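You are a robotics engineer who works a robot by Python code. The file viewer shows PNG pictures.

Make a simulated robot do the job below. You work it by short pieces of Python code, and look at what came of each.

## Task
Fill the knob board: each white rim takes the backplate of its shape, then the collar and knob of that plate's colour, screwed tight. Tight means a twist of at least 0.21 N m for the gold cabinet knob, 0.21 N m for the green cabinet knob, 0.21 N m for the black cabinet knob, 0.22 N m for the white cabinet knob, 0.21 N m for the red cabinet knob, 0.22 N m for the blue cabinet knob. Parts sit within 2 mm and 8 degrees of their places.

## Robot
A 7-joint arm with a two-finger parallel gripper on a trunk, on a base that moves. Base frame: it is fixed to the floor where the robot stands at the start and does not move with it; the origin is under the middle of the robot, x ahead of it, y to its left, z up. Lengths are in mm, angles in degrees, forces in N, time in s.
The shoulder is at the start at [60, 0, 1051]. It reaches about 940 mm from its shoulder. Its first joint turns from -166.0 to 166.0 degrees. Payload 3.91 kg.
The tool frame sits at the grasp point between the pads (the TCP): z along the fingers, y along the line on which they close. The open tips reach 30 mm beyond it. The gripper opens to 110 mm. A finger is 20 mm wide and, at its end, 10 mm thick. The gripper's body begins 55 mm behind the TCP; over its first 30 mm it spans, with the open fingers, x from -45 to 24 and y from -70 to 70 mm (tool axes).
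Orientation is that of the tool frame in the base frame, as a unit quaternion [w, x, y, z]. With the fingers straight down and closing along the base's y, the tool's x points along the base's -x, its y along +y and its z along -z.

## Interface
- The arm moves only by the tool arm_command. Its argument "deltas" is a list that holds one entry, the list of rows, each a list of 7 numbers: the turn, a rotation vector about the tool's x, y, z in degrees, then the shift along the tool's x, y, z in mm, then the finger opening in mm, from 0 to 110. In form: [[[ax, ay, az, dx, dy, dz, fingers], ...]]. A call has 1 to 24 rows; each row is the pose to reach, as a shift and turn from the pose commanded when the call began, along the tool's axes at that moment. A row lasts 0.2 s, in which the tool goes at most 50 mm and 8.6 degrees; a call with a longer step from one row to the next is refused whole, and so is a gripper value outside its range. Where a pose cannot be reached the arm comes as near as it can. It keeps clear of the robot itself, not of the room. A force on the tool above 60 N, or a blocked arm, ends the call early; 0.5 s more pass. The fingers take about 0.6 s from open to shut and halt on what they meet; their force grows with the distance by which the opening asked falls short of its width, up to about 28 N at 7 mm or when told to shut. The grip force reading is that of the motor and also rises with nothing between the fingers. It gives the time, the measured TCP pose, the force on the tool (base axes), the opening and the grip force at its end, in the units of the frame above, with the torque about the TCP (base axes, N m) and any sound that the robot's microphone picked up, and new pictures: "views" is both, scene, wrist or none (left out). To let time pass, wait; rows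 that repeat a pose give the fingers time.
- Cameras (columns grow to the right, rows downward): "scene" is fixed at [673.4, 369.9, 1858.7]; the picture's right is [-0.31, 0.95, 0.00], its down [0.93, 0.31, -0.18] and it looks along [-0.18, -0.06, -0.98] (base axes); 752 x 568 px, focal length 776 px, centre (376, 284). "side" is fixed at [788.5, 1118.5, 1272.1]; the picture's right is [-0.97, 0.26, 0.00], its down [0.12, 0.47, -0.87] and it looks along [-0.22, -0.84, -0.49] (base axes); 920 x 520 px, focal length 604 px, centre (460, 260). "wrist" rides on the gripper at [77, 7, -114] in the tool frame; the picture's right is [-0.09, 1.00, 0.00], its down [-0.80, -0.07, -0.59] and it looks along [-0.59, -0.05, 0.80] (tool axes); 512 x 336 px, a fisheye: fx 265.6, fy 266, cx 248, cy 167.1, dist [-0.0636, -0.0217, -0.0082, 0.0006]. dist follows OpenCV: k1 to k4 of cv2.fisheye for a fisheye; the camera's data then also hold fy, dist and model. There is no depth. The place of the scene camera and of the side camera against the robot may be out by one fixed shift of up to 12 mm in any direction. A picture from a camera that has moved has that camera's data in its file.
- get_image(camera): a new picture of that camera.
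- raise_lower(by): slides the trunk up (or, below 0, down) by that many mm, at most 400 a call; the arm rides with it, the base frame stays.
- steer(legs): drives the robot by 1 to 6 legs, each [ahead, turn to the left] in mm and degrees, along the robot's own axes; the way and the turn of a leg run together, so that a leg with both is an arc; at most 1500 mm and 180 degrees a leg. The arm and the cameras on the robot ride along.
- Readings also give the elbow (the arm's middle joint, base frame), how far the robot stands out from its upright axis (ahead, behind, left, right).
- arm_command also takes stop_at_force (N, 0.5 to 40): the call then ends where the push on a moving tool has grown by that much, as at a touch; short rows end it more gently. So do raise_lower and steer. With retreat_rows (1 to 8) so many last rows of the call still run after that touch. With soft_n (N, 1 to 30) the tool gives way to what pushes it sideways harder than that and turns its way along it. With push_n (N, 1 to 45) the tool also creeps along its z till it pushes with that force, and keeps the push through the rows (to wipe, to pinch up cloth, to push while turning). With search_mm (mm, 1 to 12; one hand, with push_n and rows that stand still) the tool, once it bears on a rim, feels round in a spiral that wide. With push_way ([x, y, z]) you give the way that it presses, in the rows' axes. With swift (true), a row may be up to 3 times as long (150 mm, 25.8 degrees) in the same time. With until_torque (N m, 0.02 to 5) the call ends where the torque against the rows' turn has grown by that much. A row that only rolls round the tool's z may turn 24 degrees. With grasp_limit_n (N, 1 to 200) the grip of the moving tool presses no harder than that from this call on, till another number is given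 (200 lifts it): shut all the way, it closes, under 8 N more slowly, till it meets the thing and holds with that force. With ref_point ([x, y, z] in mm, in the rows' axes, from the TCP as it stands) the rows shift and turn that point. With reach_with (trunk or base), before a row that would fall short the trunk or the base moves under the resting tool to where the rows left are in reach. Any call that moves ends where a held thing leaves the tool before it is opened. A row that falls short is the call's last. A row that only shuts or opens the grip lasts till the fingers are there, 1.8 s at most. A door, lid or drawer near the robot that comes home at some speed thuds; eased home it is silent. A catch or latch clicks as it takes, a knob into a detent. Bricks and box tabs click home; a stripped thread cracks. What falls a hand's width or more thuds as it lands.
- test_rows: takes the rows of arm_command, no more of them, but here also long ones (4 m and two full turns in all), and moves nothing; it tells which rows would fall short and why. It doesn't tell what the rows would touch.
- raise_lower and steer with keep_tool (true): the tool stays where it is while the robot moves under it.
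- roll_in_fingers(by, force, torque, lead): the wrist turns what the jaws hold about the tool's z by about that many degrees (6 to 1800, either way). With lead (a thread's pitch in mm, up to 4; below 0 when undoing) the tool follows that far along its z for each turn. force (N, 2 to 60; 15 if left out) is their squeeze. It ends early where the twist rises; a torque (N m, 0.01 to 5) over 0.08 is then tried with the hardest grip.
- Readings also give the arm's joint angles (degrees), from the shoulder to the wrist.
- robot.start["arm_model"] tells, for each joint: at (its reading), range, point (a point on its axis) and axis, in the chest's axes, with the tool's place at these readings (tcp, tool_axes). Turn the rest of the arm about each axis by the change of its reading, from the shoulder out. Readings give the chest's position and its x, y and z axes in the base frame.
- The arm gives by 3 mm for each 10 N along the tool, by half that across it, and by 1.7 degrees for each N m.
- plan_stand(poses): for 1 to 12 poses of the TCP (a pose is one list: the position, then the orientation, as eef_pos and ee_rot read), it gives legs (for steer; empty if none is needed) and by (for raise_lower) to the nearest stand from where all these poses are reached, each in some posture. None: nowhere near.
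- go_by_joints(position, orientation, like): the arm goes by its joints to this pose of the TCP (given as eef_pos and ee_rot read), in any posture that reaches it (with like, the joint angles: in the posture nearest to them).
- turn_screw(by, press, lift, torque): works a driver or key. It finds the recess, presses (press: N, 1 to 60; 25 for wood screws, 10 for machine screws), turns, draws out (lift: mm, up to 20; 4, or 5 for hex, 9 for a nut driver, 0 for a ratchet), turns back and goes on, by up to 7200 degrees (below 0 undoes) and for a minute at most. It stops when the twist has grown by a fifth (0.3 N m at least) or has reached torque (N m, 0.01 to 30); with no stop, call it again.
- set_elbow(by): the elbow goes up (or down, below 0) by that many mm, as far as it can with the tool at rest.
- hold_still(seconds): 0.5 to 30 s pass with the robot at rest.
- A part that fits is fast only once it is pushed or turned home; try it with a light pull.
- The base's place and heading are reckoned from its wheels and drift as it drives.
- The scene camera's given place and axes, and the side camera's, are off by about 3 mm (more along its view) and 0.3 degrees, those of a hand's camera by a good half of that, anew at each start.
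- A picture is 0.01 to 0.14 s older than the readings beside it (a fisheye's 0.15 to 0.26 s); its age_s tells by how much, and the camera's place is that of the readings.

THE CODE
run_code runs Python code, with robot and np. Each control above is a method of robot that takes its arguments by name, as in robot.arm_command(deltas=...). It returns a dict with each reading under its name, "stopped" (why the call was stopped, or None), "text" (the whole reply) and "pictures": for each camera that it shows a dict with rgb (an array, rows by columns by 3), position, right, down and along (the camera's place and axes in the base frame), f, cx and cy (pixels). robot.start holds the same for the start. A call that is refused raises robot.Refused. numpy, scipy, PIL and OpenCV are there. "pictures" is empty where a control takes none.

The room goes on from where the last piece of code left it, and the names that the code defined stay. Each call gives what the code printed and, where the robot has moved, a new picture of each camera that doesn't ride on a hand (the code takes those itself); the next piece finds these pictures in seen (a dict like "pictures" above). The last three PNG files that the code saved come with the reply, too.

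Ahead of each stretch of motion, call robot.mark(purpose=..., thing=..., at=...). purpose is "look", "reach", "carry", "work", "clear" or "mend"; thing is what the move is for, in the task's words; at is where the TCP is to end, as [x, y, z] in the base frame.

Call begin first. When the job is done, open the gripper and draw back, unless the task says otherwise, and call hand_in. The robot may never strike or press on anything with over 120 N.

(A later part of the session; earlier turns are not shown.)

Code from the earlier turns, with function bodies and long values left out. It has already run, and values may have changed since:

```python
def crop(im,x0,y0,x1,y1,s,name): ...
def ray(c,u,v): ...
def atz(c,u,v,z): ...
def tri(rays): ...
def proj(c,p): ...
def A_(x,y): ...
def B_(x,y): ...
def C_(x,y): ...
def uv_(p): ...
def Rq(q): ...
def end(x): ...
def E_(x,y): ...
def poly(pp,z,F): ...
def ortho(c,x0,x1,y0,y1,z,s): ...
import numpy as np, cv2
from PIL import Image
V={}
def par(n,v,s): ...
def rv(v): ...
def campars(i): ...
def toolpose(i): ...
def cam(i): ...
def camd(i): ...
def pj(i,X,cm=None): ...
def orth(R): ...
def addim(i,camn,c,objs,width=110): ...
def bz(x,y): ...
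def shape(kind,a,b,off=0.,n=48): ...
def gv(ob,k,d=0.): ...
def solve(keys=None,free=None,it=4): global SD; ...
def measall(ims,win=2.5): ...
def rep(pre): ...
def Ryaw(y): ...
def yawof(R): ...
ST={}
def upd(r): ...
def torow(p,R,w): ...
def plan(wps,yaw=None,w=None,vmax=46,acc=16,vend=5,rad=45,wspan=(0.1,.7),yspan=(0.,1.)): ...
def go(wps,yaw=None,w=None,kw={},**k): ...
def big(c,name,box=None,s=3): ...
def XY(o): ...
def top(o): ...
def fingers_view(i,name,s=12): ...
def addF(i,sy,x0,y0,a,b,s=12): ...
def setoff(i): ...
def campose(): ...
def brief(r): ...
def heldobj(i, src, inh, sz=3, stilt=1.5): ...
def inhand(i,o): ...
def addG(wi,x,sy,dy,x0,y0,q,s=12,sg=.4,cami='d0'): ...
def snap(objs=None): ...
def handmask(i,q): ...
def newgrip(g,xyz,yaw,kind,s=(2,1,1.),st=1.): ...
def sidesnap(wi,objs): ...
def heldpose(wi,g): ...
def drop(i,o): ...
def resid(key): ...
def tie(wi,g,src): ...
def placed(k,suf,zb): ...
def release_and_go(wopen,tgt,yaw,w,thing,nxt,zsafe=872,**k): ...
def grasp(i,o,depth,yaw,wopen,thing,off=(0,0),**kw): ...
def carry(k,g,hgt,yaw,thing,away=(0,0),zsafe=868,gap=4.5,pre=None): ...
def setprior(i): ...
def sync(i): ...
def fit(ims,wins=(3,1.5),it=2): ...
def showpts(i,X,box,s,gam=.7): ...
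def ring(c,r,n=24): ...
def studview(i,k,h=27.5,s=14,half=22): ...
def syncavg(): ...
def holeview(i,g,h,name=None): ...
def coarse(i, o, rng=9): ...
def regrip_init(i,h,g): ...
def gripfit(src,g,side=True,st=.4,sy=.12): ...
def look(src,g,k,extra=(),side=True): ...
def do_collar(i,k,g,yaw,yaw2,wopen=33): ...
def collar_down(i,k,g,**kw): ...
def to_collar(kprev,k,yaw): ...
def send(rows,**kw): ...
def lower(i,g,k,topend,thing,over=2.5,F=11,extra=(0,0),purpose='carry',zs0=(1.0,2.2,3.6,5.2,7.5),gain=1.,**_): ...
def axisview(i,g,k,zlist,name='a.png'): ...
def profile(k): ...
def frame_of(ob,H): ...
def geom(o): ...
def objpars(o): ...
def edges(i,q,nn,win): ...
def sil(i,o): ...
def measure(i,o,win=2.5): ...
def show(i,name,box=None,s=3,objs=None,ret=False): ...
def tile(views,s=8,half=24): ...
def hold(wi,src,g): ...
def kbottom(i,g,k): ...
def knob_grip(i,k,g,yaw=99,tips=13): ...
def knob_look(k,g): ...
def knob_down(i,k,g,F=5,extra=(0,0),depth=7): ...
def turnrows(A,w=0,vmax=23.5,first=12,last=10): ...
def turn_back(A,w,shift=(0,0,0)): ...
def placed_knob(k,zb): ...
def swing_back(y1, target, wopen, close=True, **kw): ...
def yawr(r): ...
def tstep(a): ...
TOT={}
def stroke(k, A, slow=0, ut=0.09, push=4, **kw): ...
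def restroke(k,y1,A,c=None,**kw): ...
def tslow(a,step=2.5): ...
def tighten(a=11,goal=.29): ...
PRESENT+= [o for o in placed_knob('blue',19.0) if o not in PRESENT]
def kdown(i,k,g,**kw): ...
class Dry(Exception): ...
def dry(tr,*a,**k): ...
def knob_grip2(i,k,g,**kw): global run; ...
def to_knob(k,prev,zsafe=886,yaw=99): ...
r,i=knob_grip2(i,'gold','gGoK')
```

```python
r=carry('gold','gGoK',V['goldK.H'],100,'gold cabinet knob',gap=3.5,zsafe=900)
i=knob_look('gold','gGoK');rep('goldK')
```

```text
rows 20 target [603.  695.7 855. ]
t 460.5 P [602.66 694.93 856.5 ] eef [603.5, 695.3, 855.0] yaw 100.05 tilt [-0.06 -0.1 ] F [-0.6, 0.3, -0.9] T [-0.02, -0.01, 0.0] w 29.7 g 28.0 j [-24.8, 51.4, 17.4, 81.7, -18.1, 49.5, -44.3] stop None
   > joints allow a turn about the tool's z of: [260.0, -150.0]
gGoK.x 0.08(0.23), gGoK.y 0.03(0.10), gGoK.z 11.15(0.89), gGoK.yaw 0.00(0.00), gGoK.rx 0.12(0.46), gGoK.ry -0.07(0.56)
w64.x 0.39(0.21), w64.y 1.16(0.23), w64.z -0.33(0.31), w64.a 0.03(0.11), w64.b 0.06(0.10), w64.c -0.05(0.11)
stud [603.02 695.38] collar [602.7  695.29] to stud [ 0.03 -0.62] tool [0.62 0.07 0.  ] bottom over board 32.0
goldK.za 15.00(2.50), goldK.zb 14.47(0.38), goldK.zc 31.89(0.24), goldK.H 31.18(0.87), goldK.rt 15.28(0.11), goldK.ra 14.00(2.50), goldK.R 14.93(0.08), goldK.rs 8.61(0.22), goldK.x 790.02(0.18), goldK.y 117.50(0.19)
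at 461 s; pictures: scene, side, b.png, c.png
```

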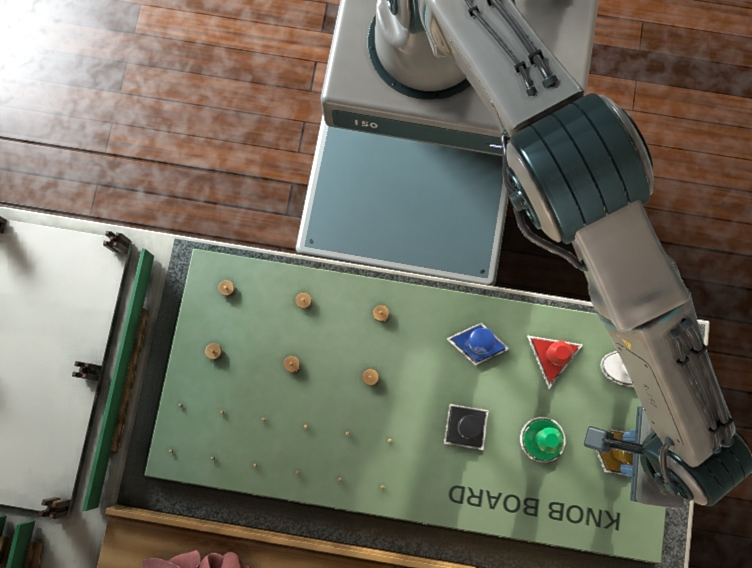

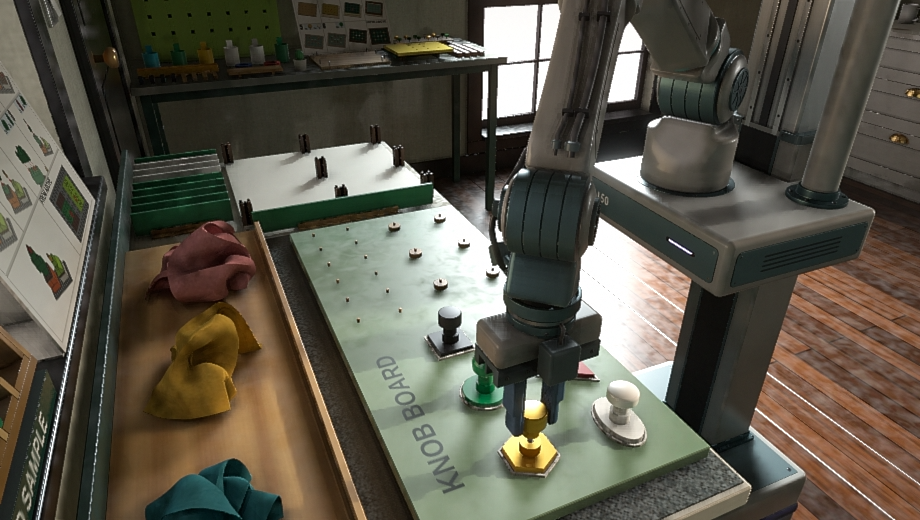

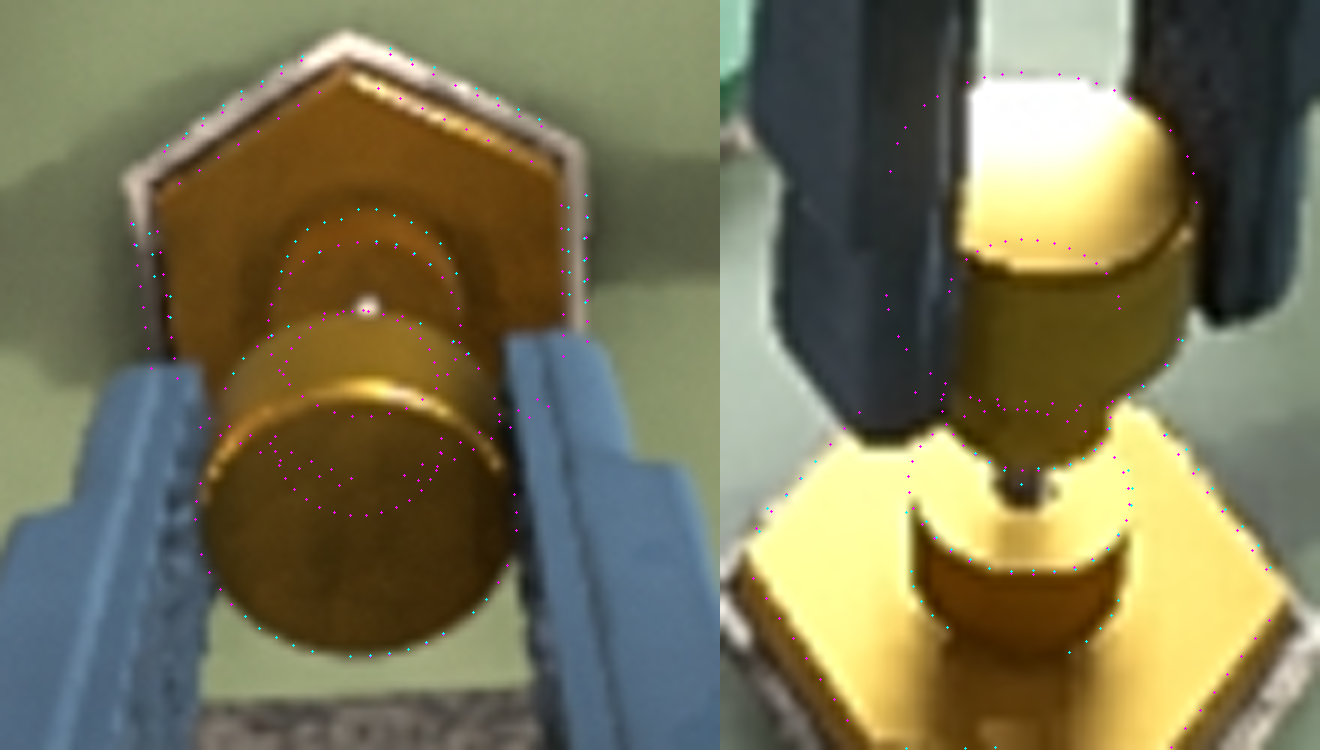

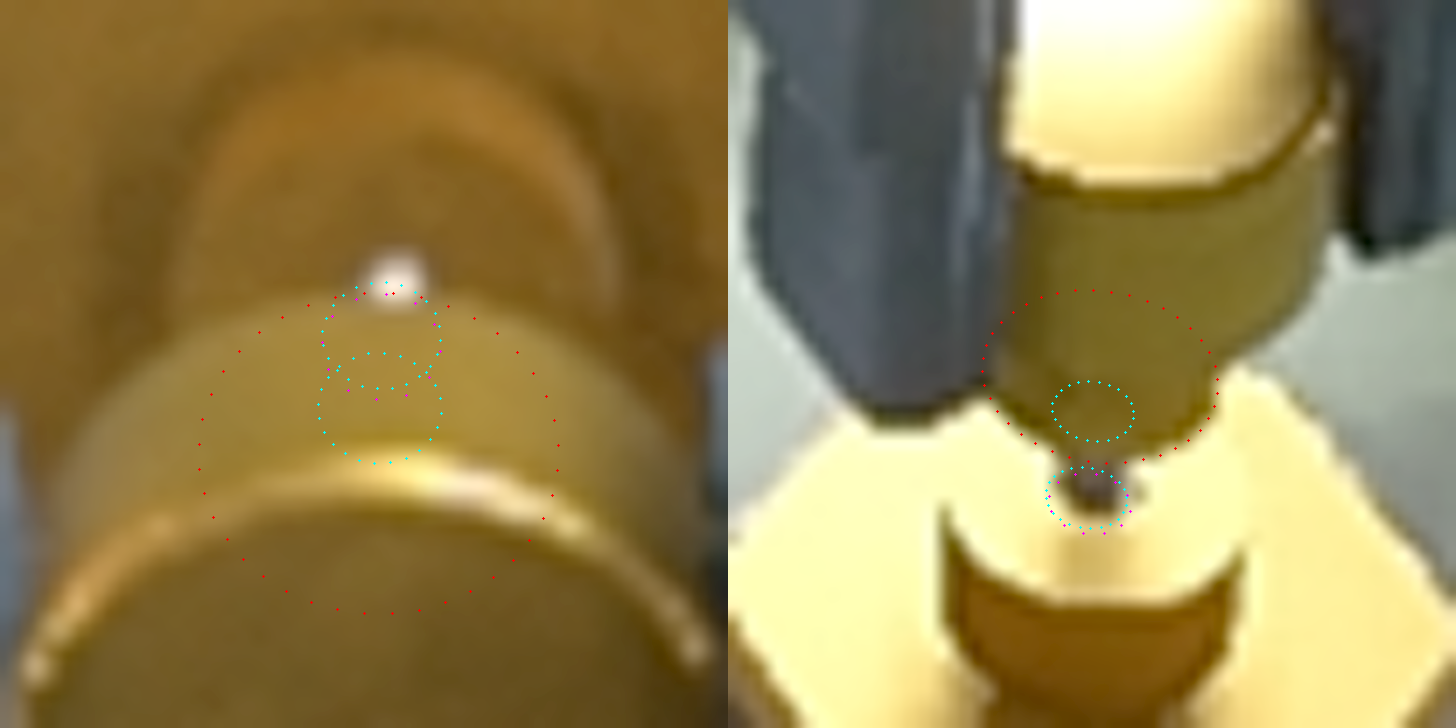

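```python
r=kdown(i,'gold','gGoK')
```

```text
t 462.7 P [602.06 694.97 848.29] eef [604.2, 695.4, 848.6] yaw 100.01 tilt [ 0.01 -0.18] F [-0.1, 0.6, -0.9] T [0.02, 0.01, -0.02] w 29.7 g 28.7 j [-24.9, 52.1, 17.2, 81.8, -18.2, 48.8, -44.1] stop stopped in row 8: the force on the tool changed by as much as was asked; the commanded pose now lies on the row's line, as far along as the tool got
   > joints allow a turn about the tool's z of: [260.0, -150.0]
   > stopped in row 8: the force on the tool changed by as much as was asked; the commanded pose now lies on the row's line, as far along as the tool got
bottom now 24.2
at 463 s; pictures: scene, side
```

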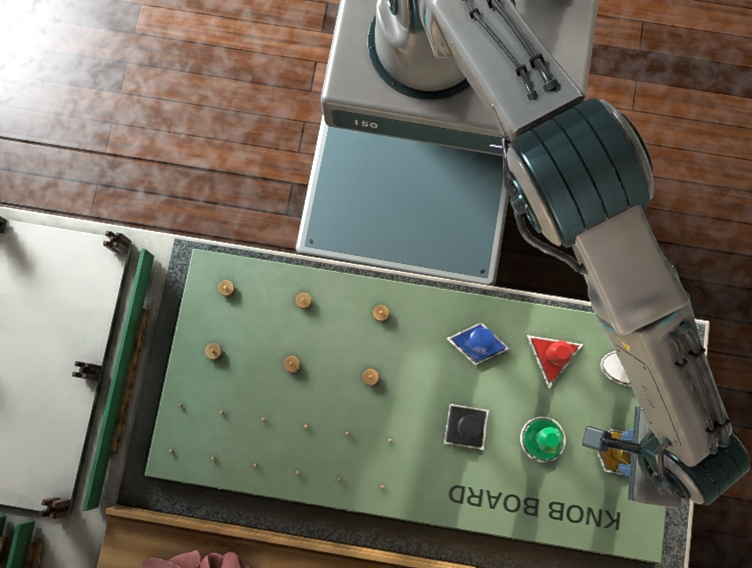

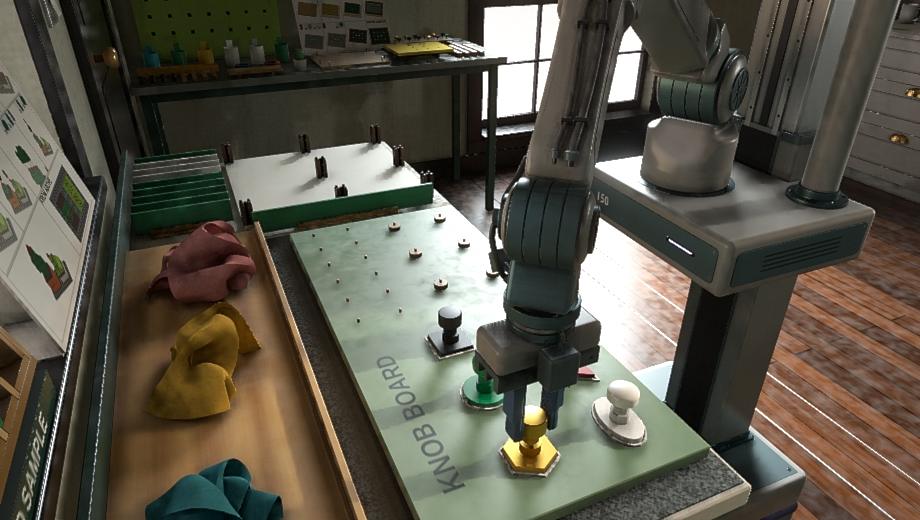

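```python
robot.mark(purpose='work',thing='gold cabinet knob',at=[603,695,844])
r=stroke('gold',220)
if not r['stopped']: r=restroke('gold',205,325)
```

```text
t 465.6 P [602.91 697.03 848.08] eef [602.1, 696.1, 847.4] yaw -120.00 tilt [ 0.18 -0.02] F [2.8, 3.0, 1.6] T [-0.02, 0.01, 0.04] w 29.7 g 27.9 j [-55.5, 55.6, -32.8, 81.8, 34.5, 52.6, 141.0] stop None
   > joints allow a turn about the tool's z of: [40.0, -360.0]
turned 220 total 220 yaw -120.0
t 470.6 P [603.98 695.17 846.9 ] eef [601.9, 696.1, 846.0] yaw 205.49 tilt [-0.13 -0.29] F [-0.3, 2.2, -0.2] T [0.08, 0.02, 0.01] w 29.6 g 28.6 j [-11.4, 58.5, 40.7, 81.9, -42.7, 55.5, -134.3] stop None
   > joints allow a turn about the tool's z of: [360.0, -50.0]
t 474.4 P [602.42 695.52 844.87] eef [602.0, 695.0, 843.8] yaw -119.45 tilt [ 0.04 -0.12] F [-2.1, 3.3, 2.2] T [0.19, 0.04, -0.02] w 29.6 g 27.8 j [-55.1, 55.7, -32.1, 81.8, 33.7, 52.1, 141.0] stop None
   > joints allow a turn about the tool's z of: [40.0, -360.0]
turned 325 total 545 yaw -119.4
at 474 s; pictures: scene, side
```

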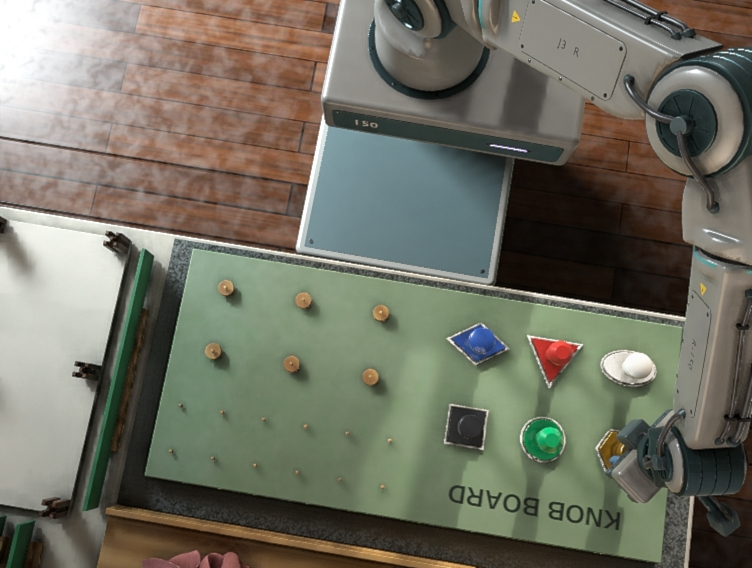

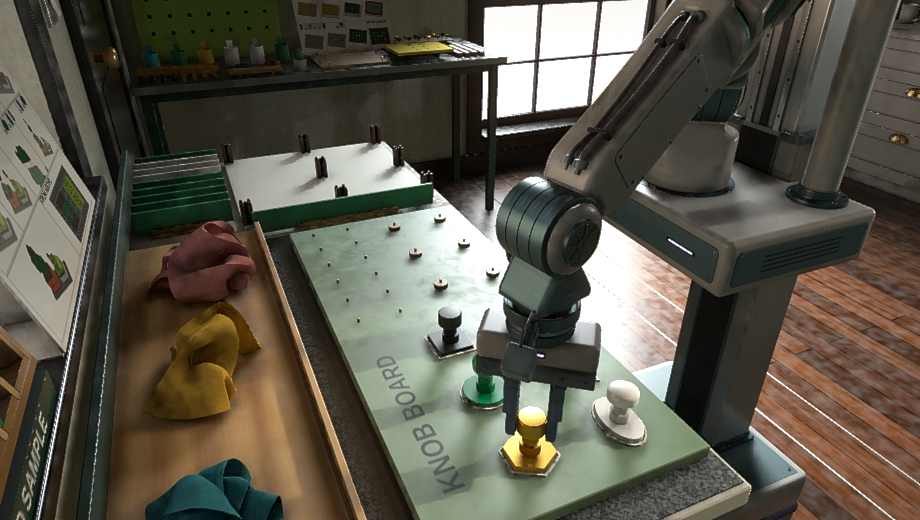

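```python
for _ in range(2):
    if not r['stopped']: r=restroke('gold',205,325)
if not r['stopped']:
    A=1475-TOT['gold'];r=restroke('gold',205,A,slow=90,ut=.17)
```

```text
t 480.3 P [603.37 695.91 847.73] eef [601.7, 695.0, 845.9] yaw 204.63 tilt [-0.36 -0.19] F [-0.4, 2.2, 0.6] T [0.01, 0.02, -0.01] w 29.7 g 28.3 j [-11.5, 58.6, 40.9, 81.6, -42.8, 56.1, -133.4] stop None
   > joints allow a turn about the tool's z of: [360.0, -50.0]
t 484.1 P [602.96 696.32 846.5 ] eef [603.4, 695.1, 844.9] yaw -120.23 tilt [-0.01 -0.02] F [-1.7, 1.0, 2.6] T [0.19, 0.1, 0.07] w 29.7 g 27.4 j [-54.9, 55.6, -31.8, 81.6, 33.3, 52.3, 142.0] stop None
   > joints allow a turn about the tool's z of: [40.0, -360.0]
turned 325 total 870 yaw -120.2
t 489.0 P [602.93 696.03 845.18] eef [603.2, 694.1, 844.3] yaw 204.77 tilt [-0.16  0.32] F [-0.7, 1.0, 1.8] T [0.14, 0.03, 0.02] w 29.5 g 27.9 j [-11.0, 59.1, 41.5, 81.4, -43.0, 56.2, -133.7] stop None
   > joints allow a turn about the tool's z of: [360.0, -50.0]
t 492.8 P [603.62 695.   844.1 ] eef [603.7, 694.0, 843.7] yaw -120.22 tilt [0.13 0.06] F [-1.7, 0.8, 3.6] T [-0.03, 0.03, 0.03] w 29.5 g 28.3 j [-54.8, 55.8, -31.6, 81.6, 33.3, 52.1, 141.8] stop None
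   > joints allow a turn about the tool's z of: [40.0, -360.0]
turned 325 total 1195 yaw -120.1
t 498.3 P [601.5  695.37 842.66] eef [601.0, 695.3, 843.8] yaw 205.31 tilt [-0.45 -0.05] F [-0.8, -1.6, -0.7] T [0.02, -0.05, 0.01] w 29.4 g 27.8 j [-11.2, 59.1, 41.4, 81.7, -43.6, 56.1, -133.6] stop None
   > joints allow a turn about the tool's z of: [360.0, -50.0]
t 502.8 P [604.47 695.71 842.8 ] eef [604.4, 694.5, 841.6] yaw -52.61 tilt [-0.28 -0.24] F [1.1, -1.3, -0.6] T [-0.02, 0.01, -0.16] w 29.4 g 28.1 j [-46.0, 52.7, -16.8, 81.6, 17.5, 48.3, 84.4] stop stopped in row 18: the torque grew by the amount asked; the commanded pose is now the measured one
   > joints allow a turn about the tool's z of: [110.0, -300.0]
   > stopped in row 18: the torque grew by the amount asked; the commanded pose is now the measured one
turned 258 total 1452 yaw -52.5
at 503 s; pictures: scene, side
```

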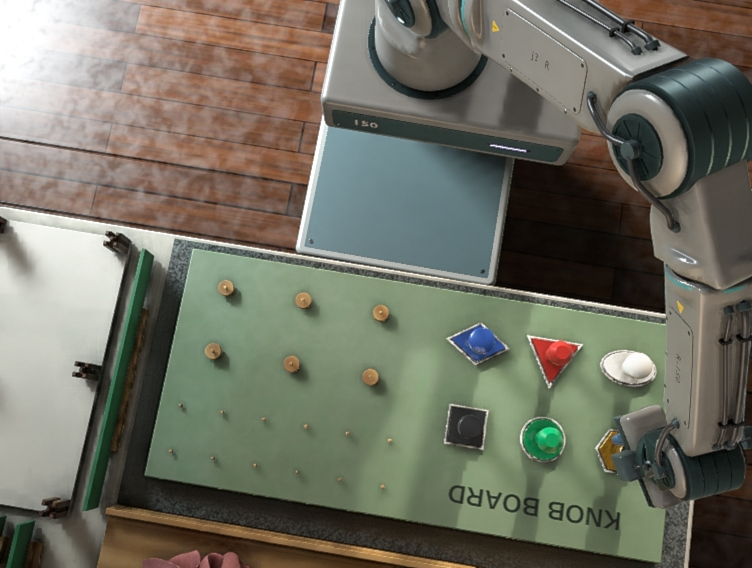

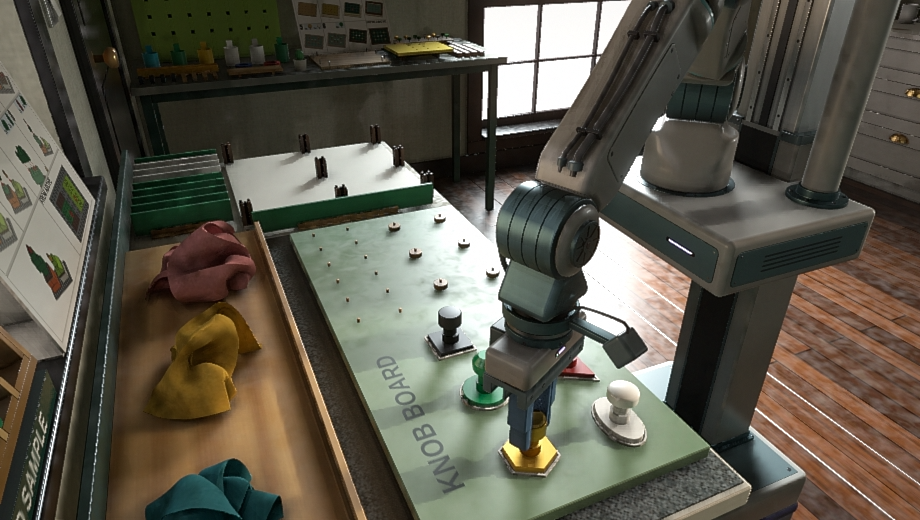

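```python
tighten(10)
```

```text
t 503.9 step 10 yaw -61.44 T [0.05, -0.09, 0.33] F [-1.4, -2.3, 1.9] None []
at 504 s; pictures: scene, side
```

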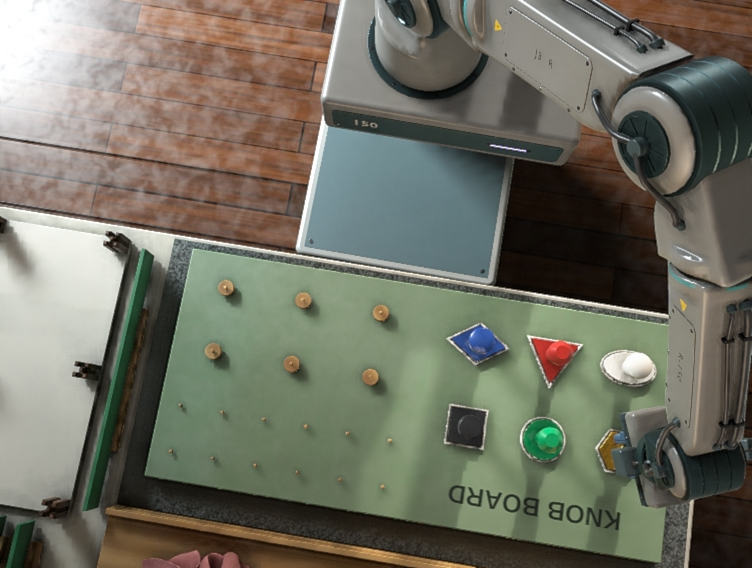

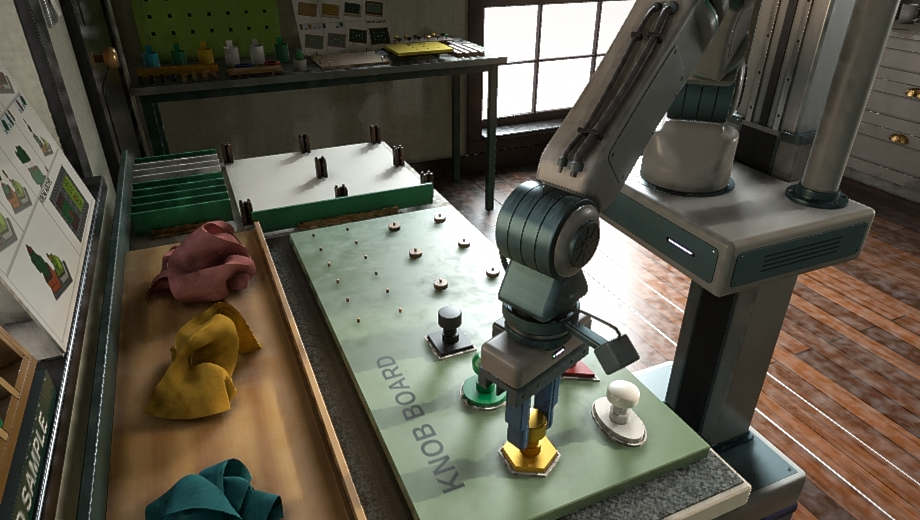

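```python
p=ST['p'].copy();tgt=[510,730,1010]
robot.mark(purpose='clear',thing='gold cabinet knob',at=tgt)
r=send([[0,0,0,0,0,0,46.]]);ST['p']=(ST['p']+ST['eef'])/2;p=ST['p'].copy()
r=go([[p[0],p[1],915],tgt],yaw=ST['yaw']+15,w=70,yspan=(.3,1),wspan=(.3,.9),rad=35)
PRESENT.extend([o for o in placed_knob('gold',19.0) if o not in PRESENT])
print(PRESENT)
s=robot.get_image(camera='side')['pictures']['side']['rgb'];t=robot.get_image(camera='scene')['pictures']['scene']['rgb'];w=robot.get_image(camera='wrist')['pictures']['wrist']['rgb']
Image.fromarray(s[270:490,405:665]).resize((1300,1100),Image.BICUBIC).save('a.png')
Image.fromarray(t[305:495,425:675]).resize((1250,950),Image.BICUBIC).save('b.png')
Image.fromarray(w).resize((1280,840),Image.BICUBIC).save('c.png')
```

```text
t 504.4 P [603.69 694.82 843.4 ] eef [604.3, 694.7, 841.6] yaw -61.91 tilt [-0.45 -0.09] F [0.0, -0.3, -0.2] T [0.05, -0.02, 0.02] w 45.5 g 0.0 j [-47.3, 53.1, -18.9, 81.5, 19.7, 48.9, 92.4] stop None
   > mean force: [-0.22, -0.61, -0.19]
   > joints allow a turn about the tool's z of: [100.0, -310.0]
t 506.5 P [ 510.24  729.56 1010.17] eef [510.0, 728.8, 1008.6] yaw -47.27 tilt [ 0.32 -0.13] F [0.0, 0.3, 0.6] T [0.02, -0.02, 0.01] w 69.5 g 0.1 j [-57.2, 34.1, -18.7, 85.8, 11.9, 61.6, 91.2] stop None
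   > joints allow a turn about the tool's z of: [110.0, -310.0]
['greenP2', 'whiteP2', 'blueP2', 'blackP2', 'redP2', 'goldP2', 'blueC2', 'greenO', 'redO', 'blackO', 'goldO', 'blueO', 'whiteO', 'goldC2', 'greenC2', 'blackC2', 'redC2', 'whiteC2', 'greenK2', 'greenS2', 'blueK2', 'blueS2', 'whiteK2', 'whiteS2', 'blackK2', 'blackS2', 'redK2', 'redS2', 'goldK2', 'goldS2']
at 506 s; pictures: scene, side, a.png, b.png, c.png
```

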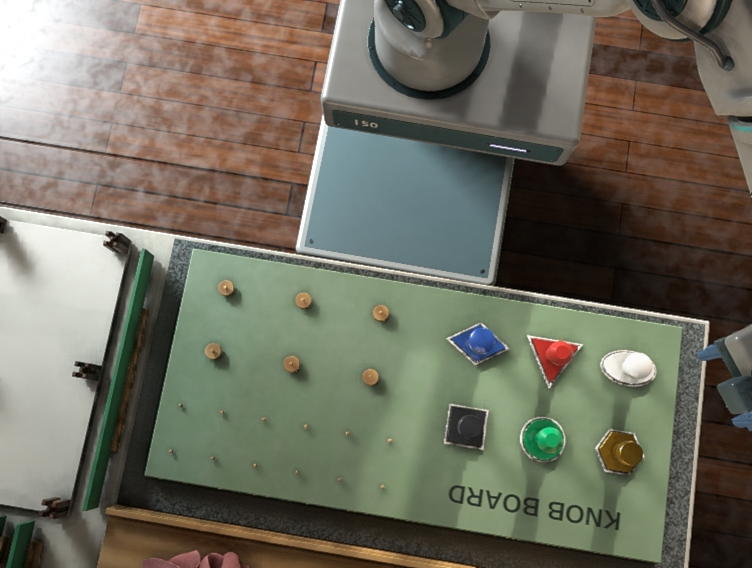

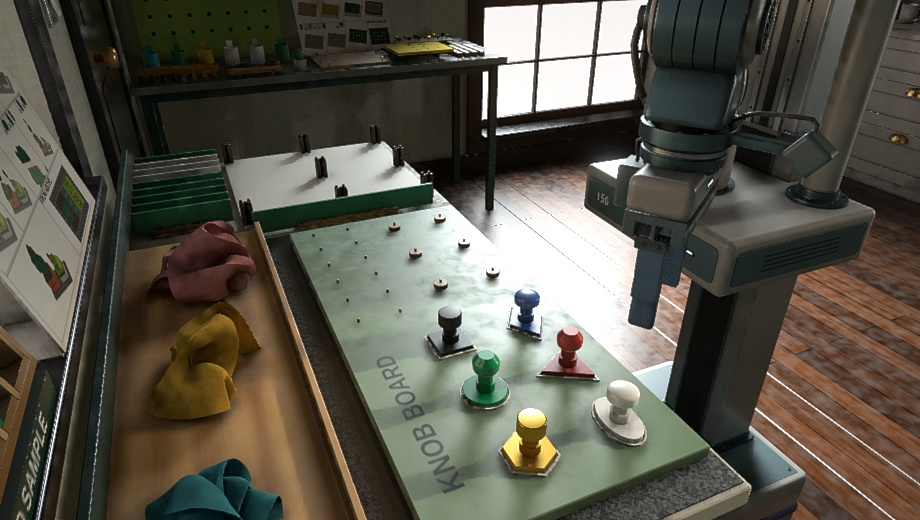

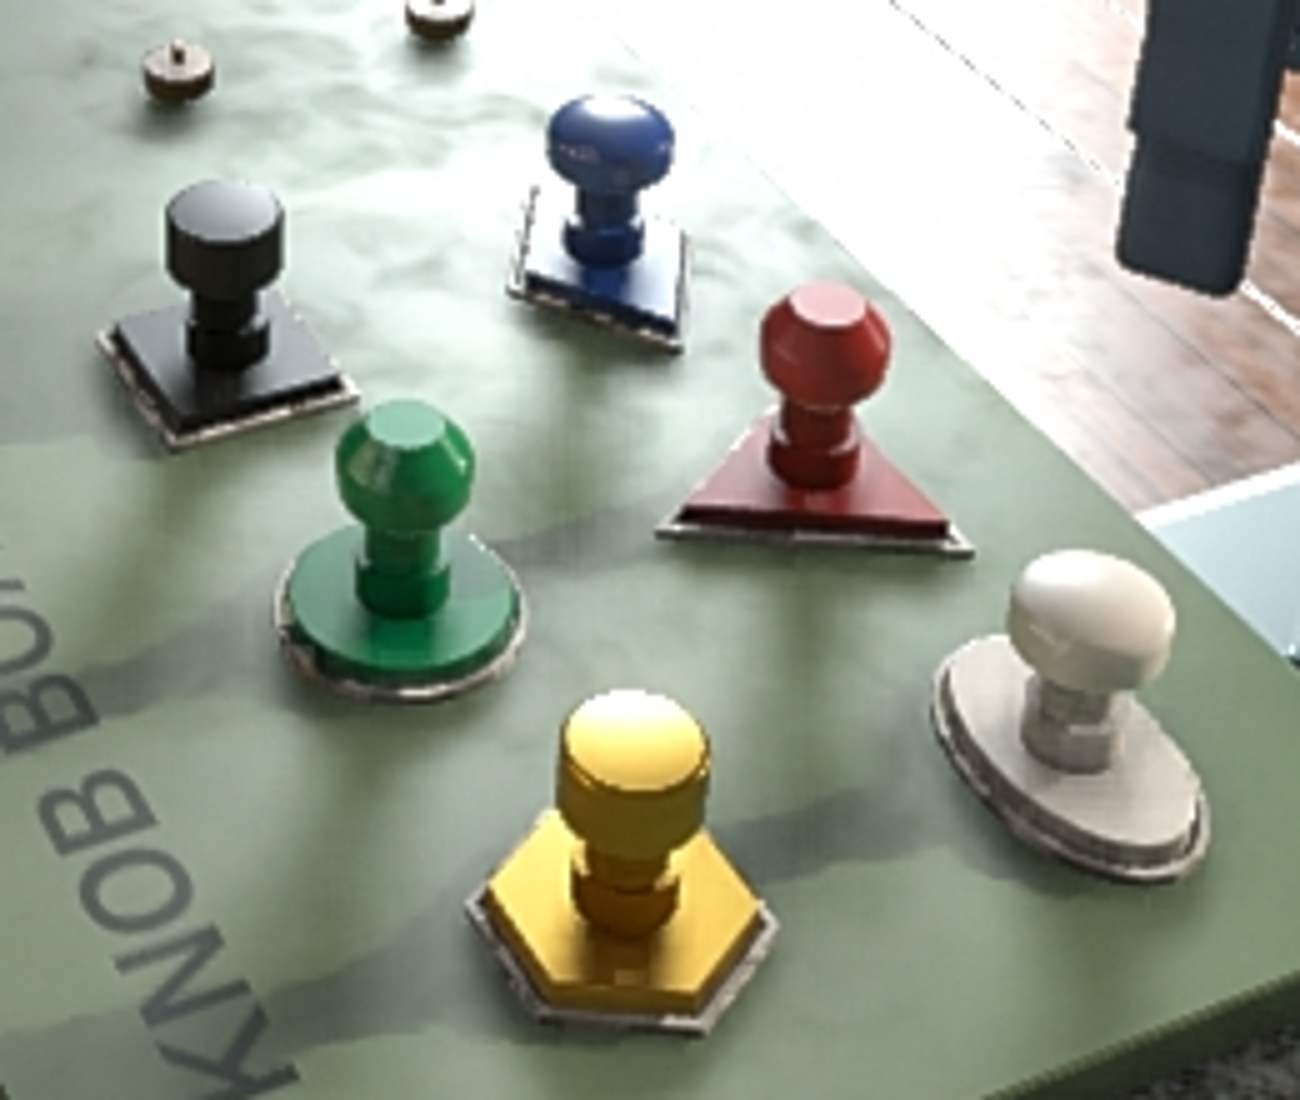

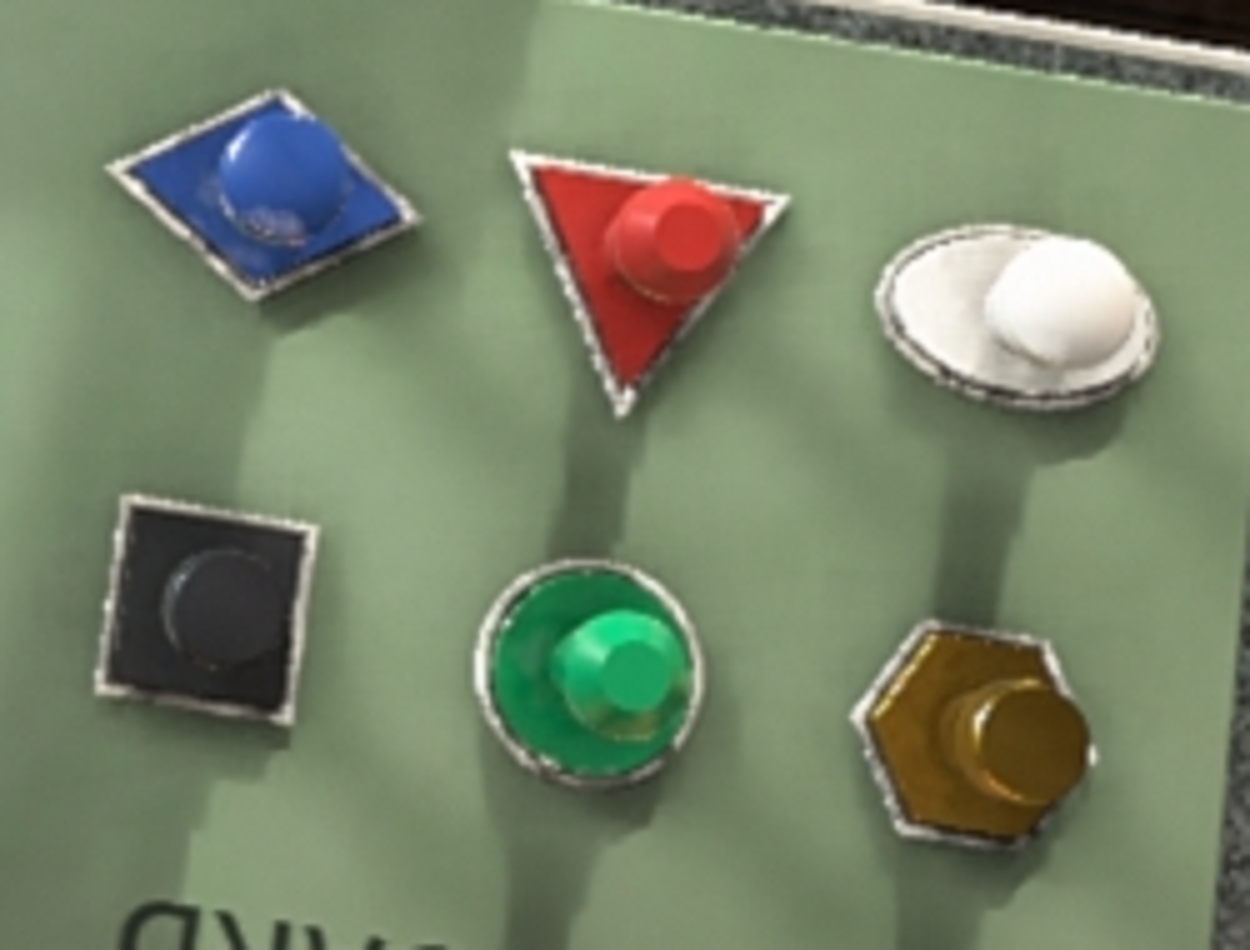

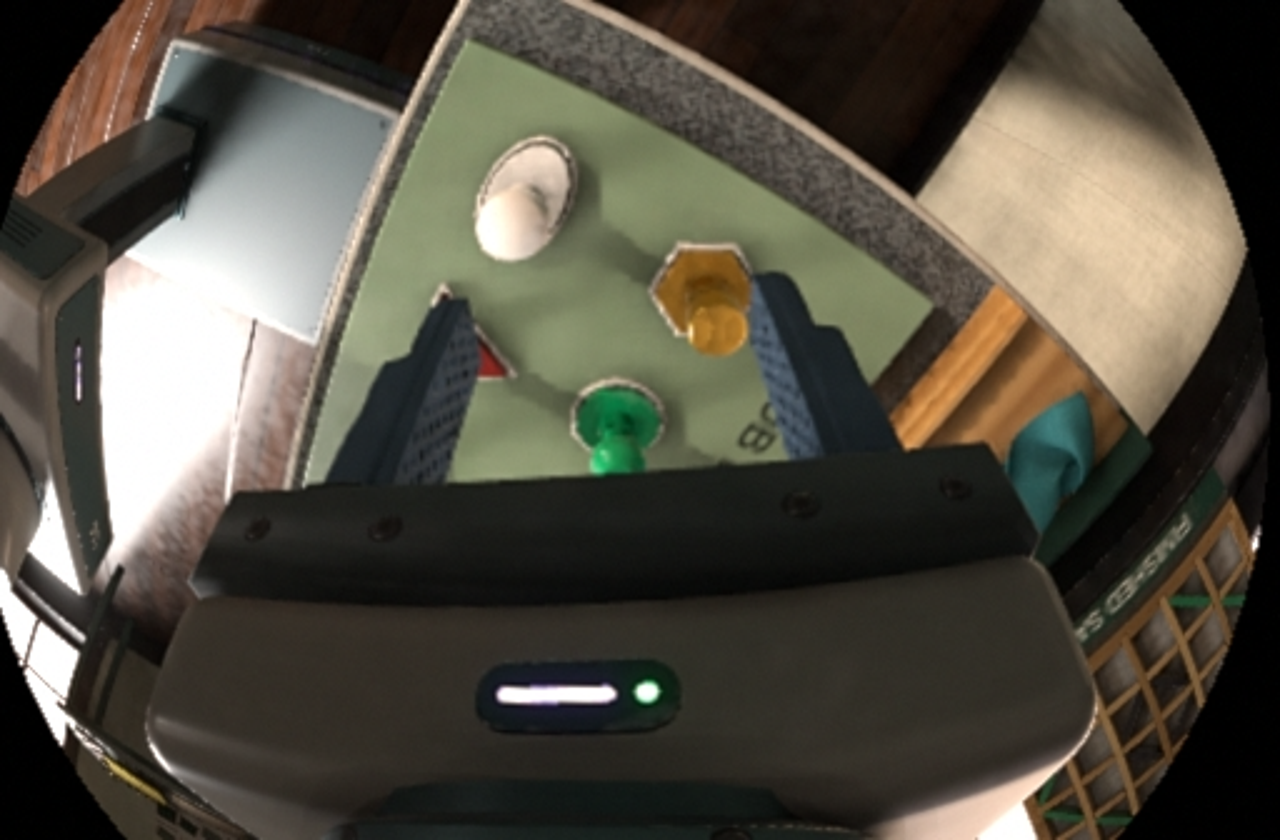

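```python
i=snap([o for o in PRESENT if o[:4] in('whit','gold')]);di=sidesnap(i,[o for o in PRESENT if o.endswith(('K2','P2','C2'))])
fit([i,di],(3,1.5))
for k in ['green','blue','white','black','red','gold']:
    c=XY(k+'R')
    print(k,'knob bottom %.1f'%V[k+'K2.zb'],'knob off',(XY(k+'K2')-c).round(1),'collar off',(XY(k+'C2')-c).round(1),'plate off',(XY(k+'P2')-c).round(1))
show(di,'a.png',(405,270,665,490),5,None,True) if False else None
Image.fromarray(np.array(show(di,'',(405,270,665,490),5,None,True))).save('a.png')
```

```text
green knob bottom 19.1 knob off [-0.   0.2] collar off [-0.  -0.1] plate off [0.4 0.2]
blue knob bottom 19.1 knob off [-0.1 -0.2] collar off [ 0.3 -0.3] plate off [0.  0.3]
white knob bottom 19.5 knob off [-0.1 -0.1] collar off [-0.1  0.4] plate off [-0.  -0.4]
black knob bottom 19.6 knob off [-0.4  0.1] collar off [-0.6  0.3] plate off [-0.4  0.1]
red knob bottom 19.7 knob off [-0.2  0.1] collar off [-0.3 -0.1] plate off [-0.4  0.4]
gold knob bottom 19.3 knob off [-0.2  0.2] collar off [-0.4 -0.1] plate off [-0.2 -0.2]
at 506 s; pictures: a.png
```

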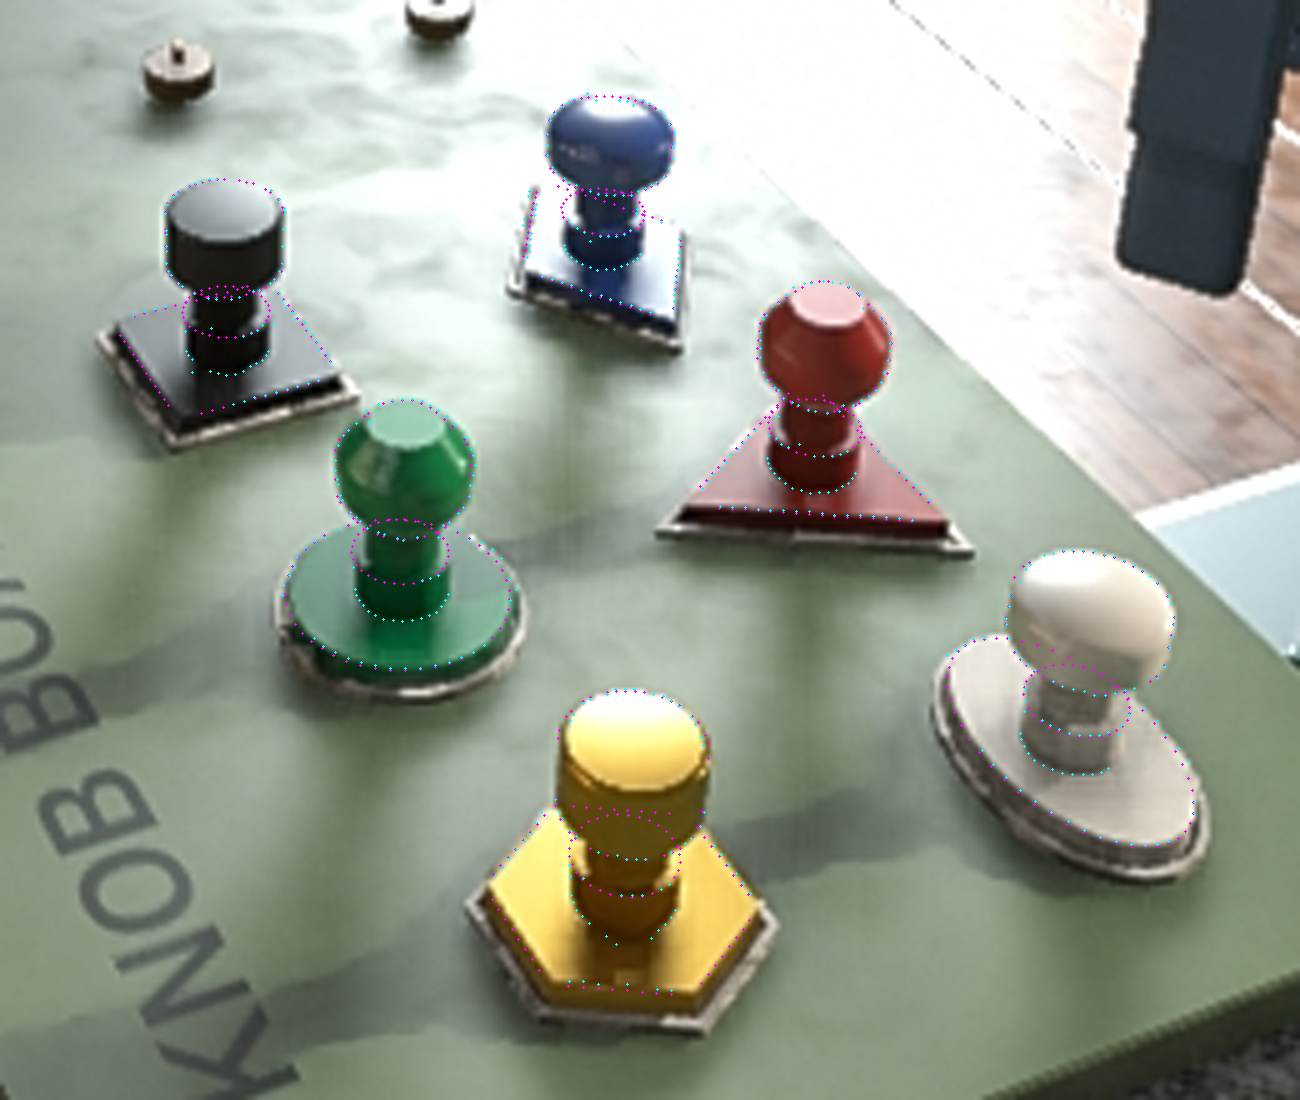

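Request:
hand_in()

```text
Handed in.
```

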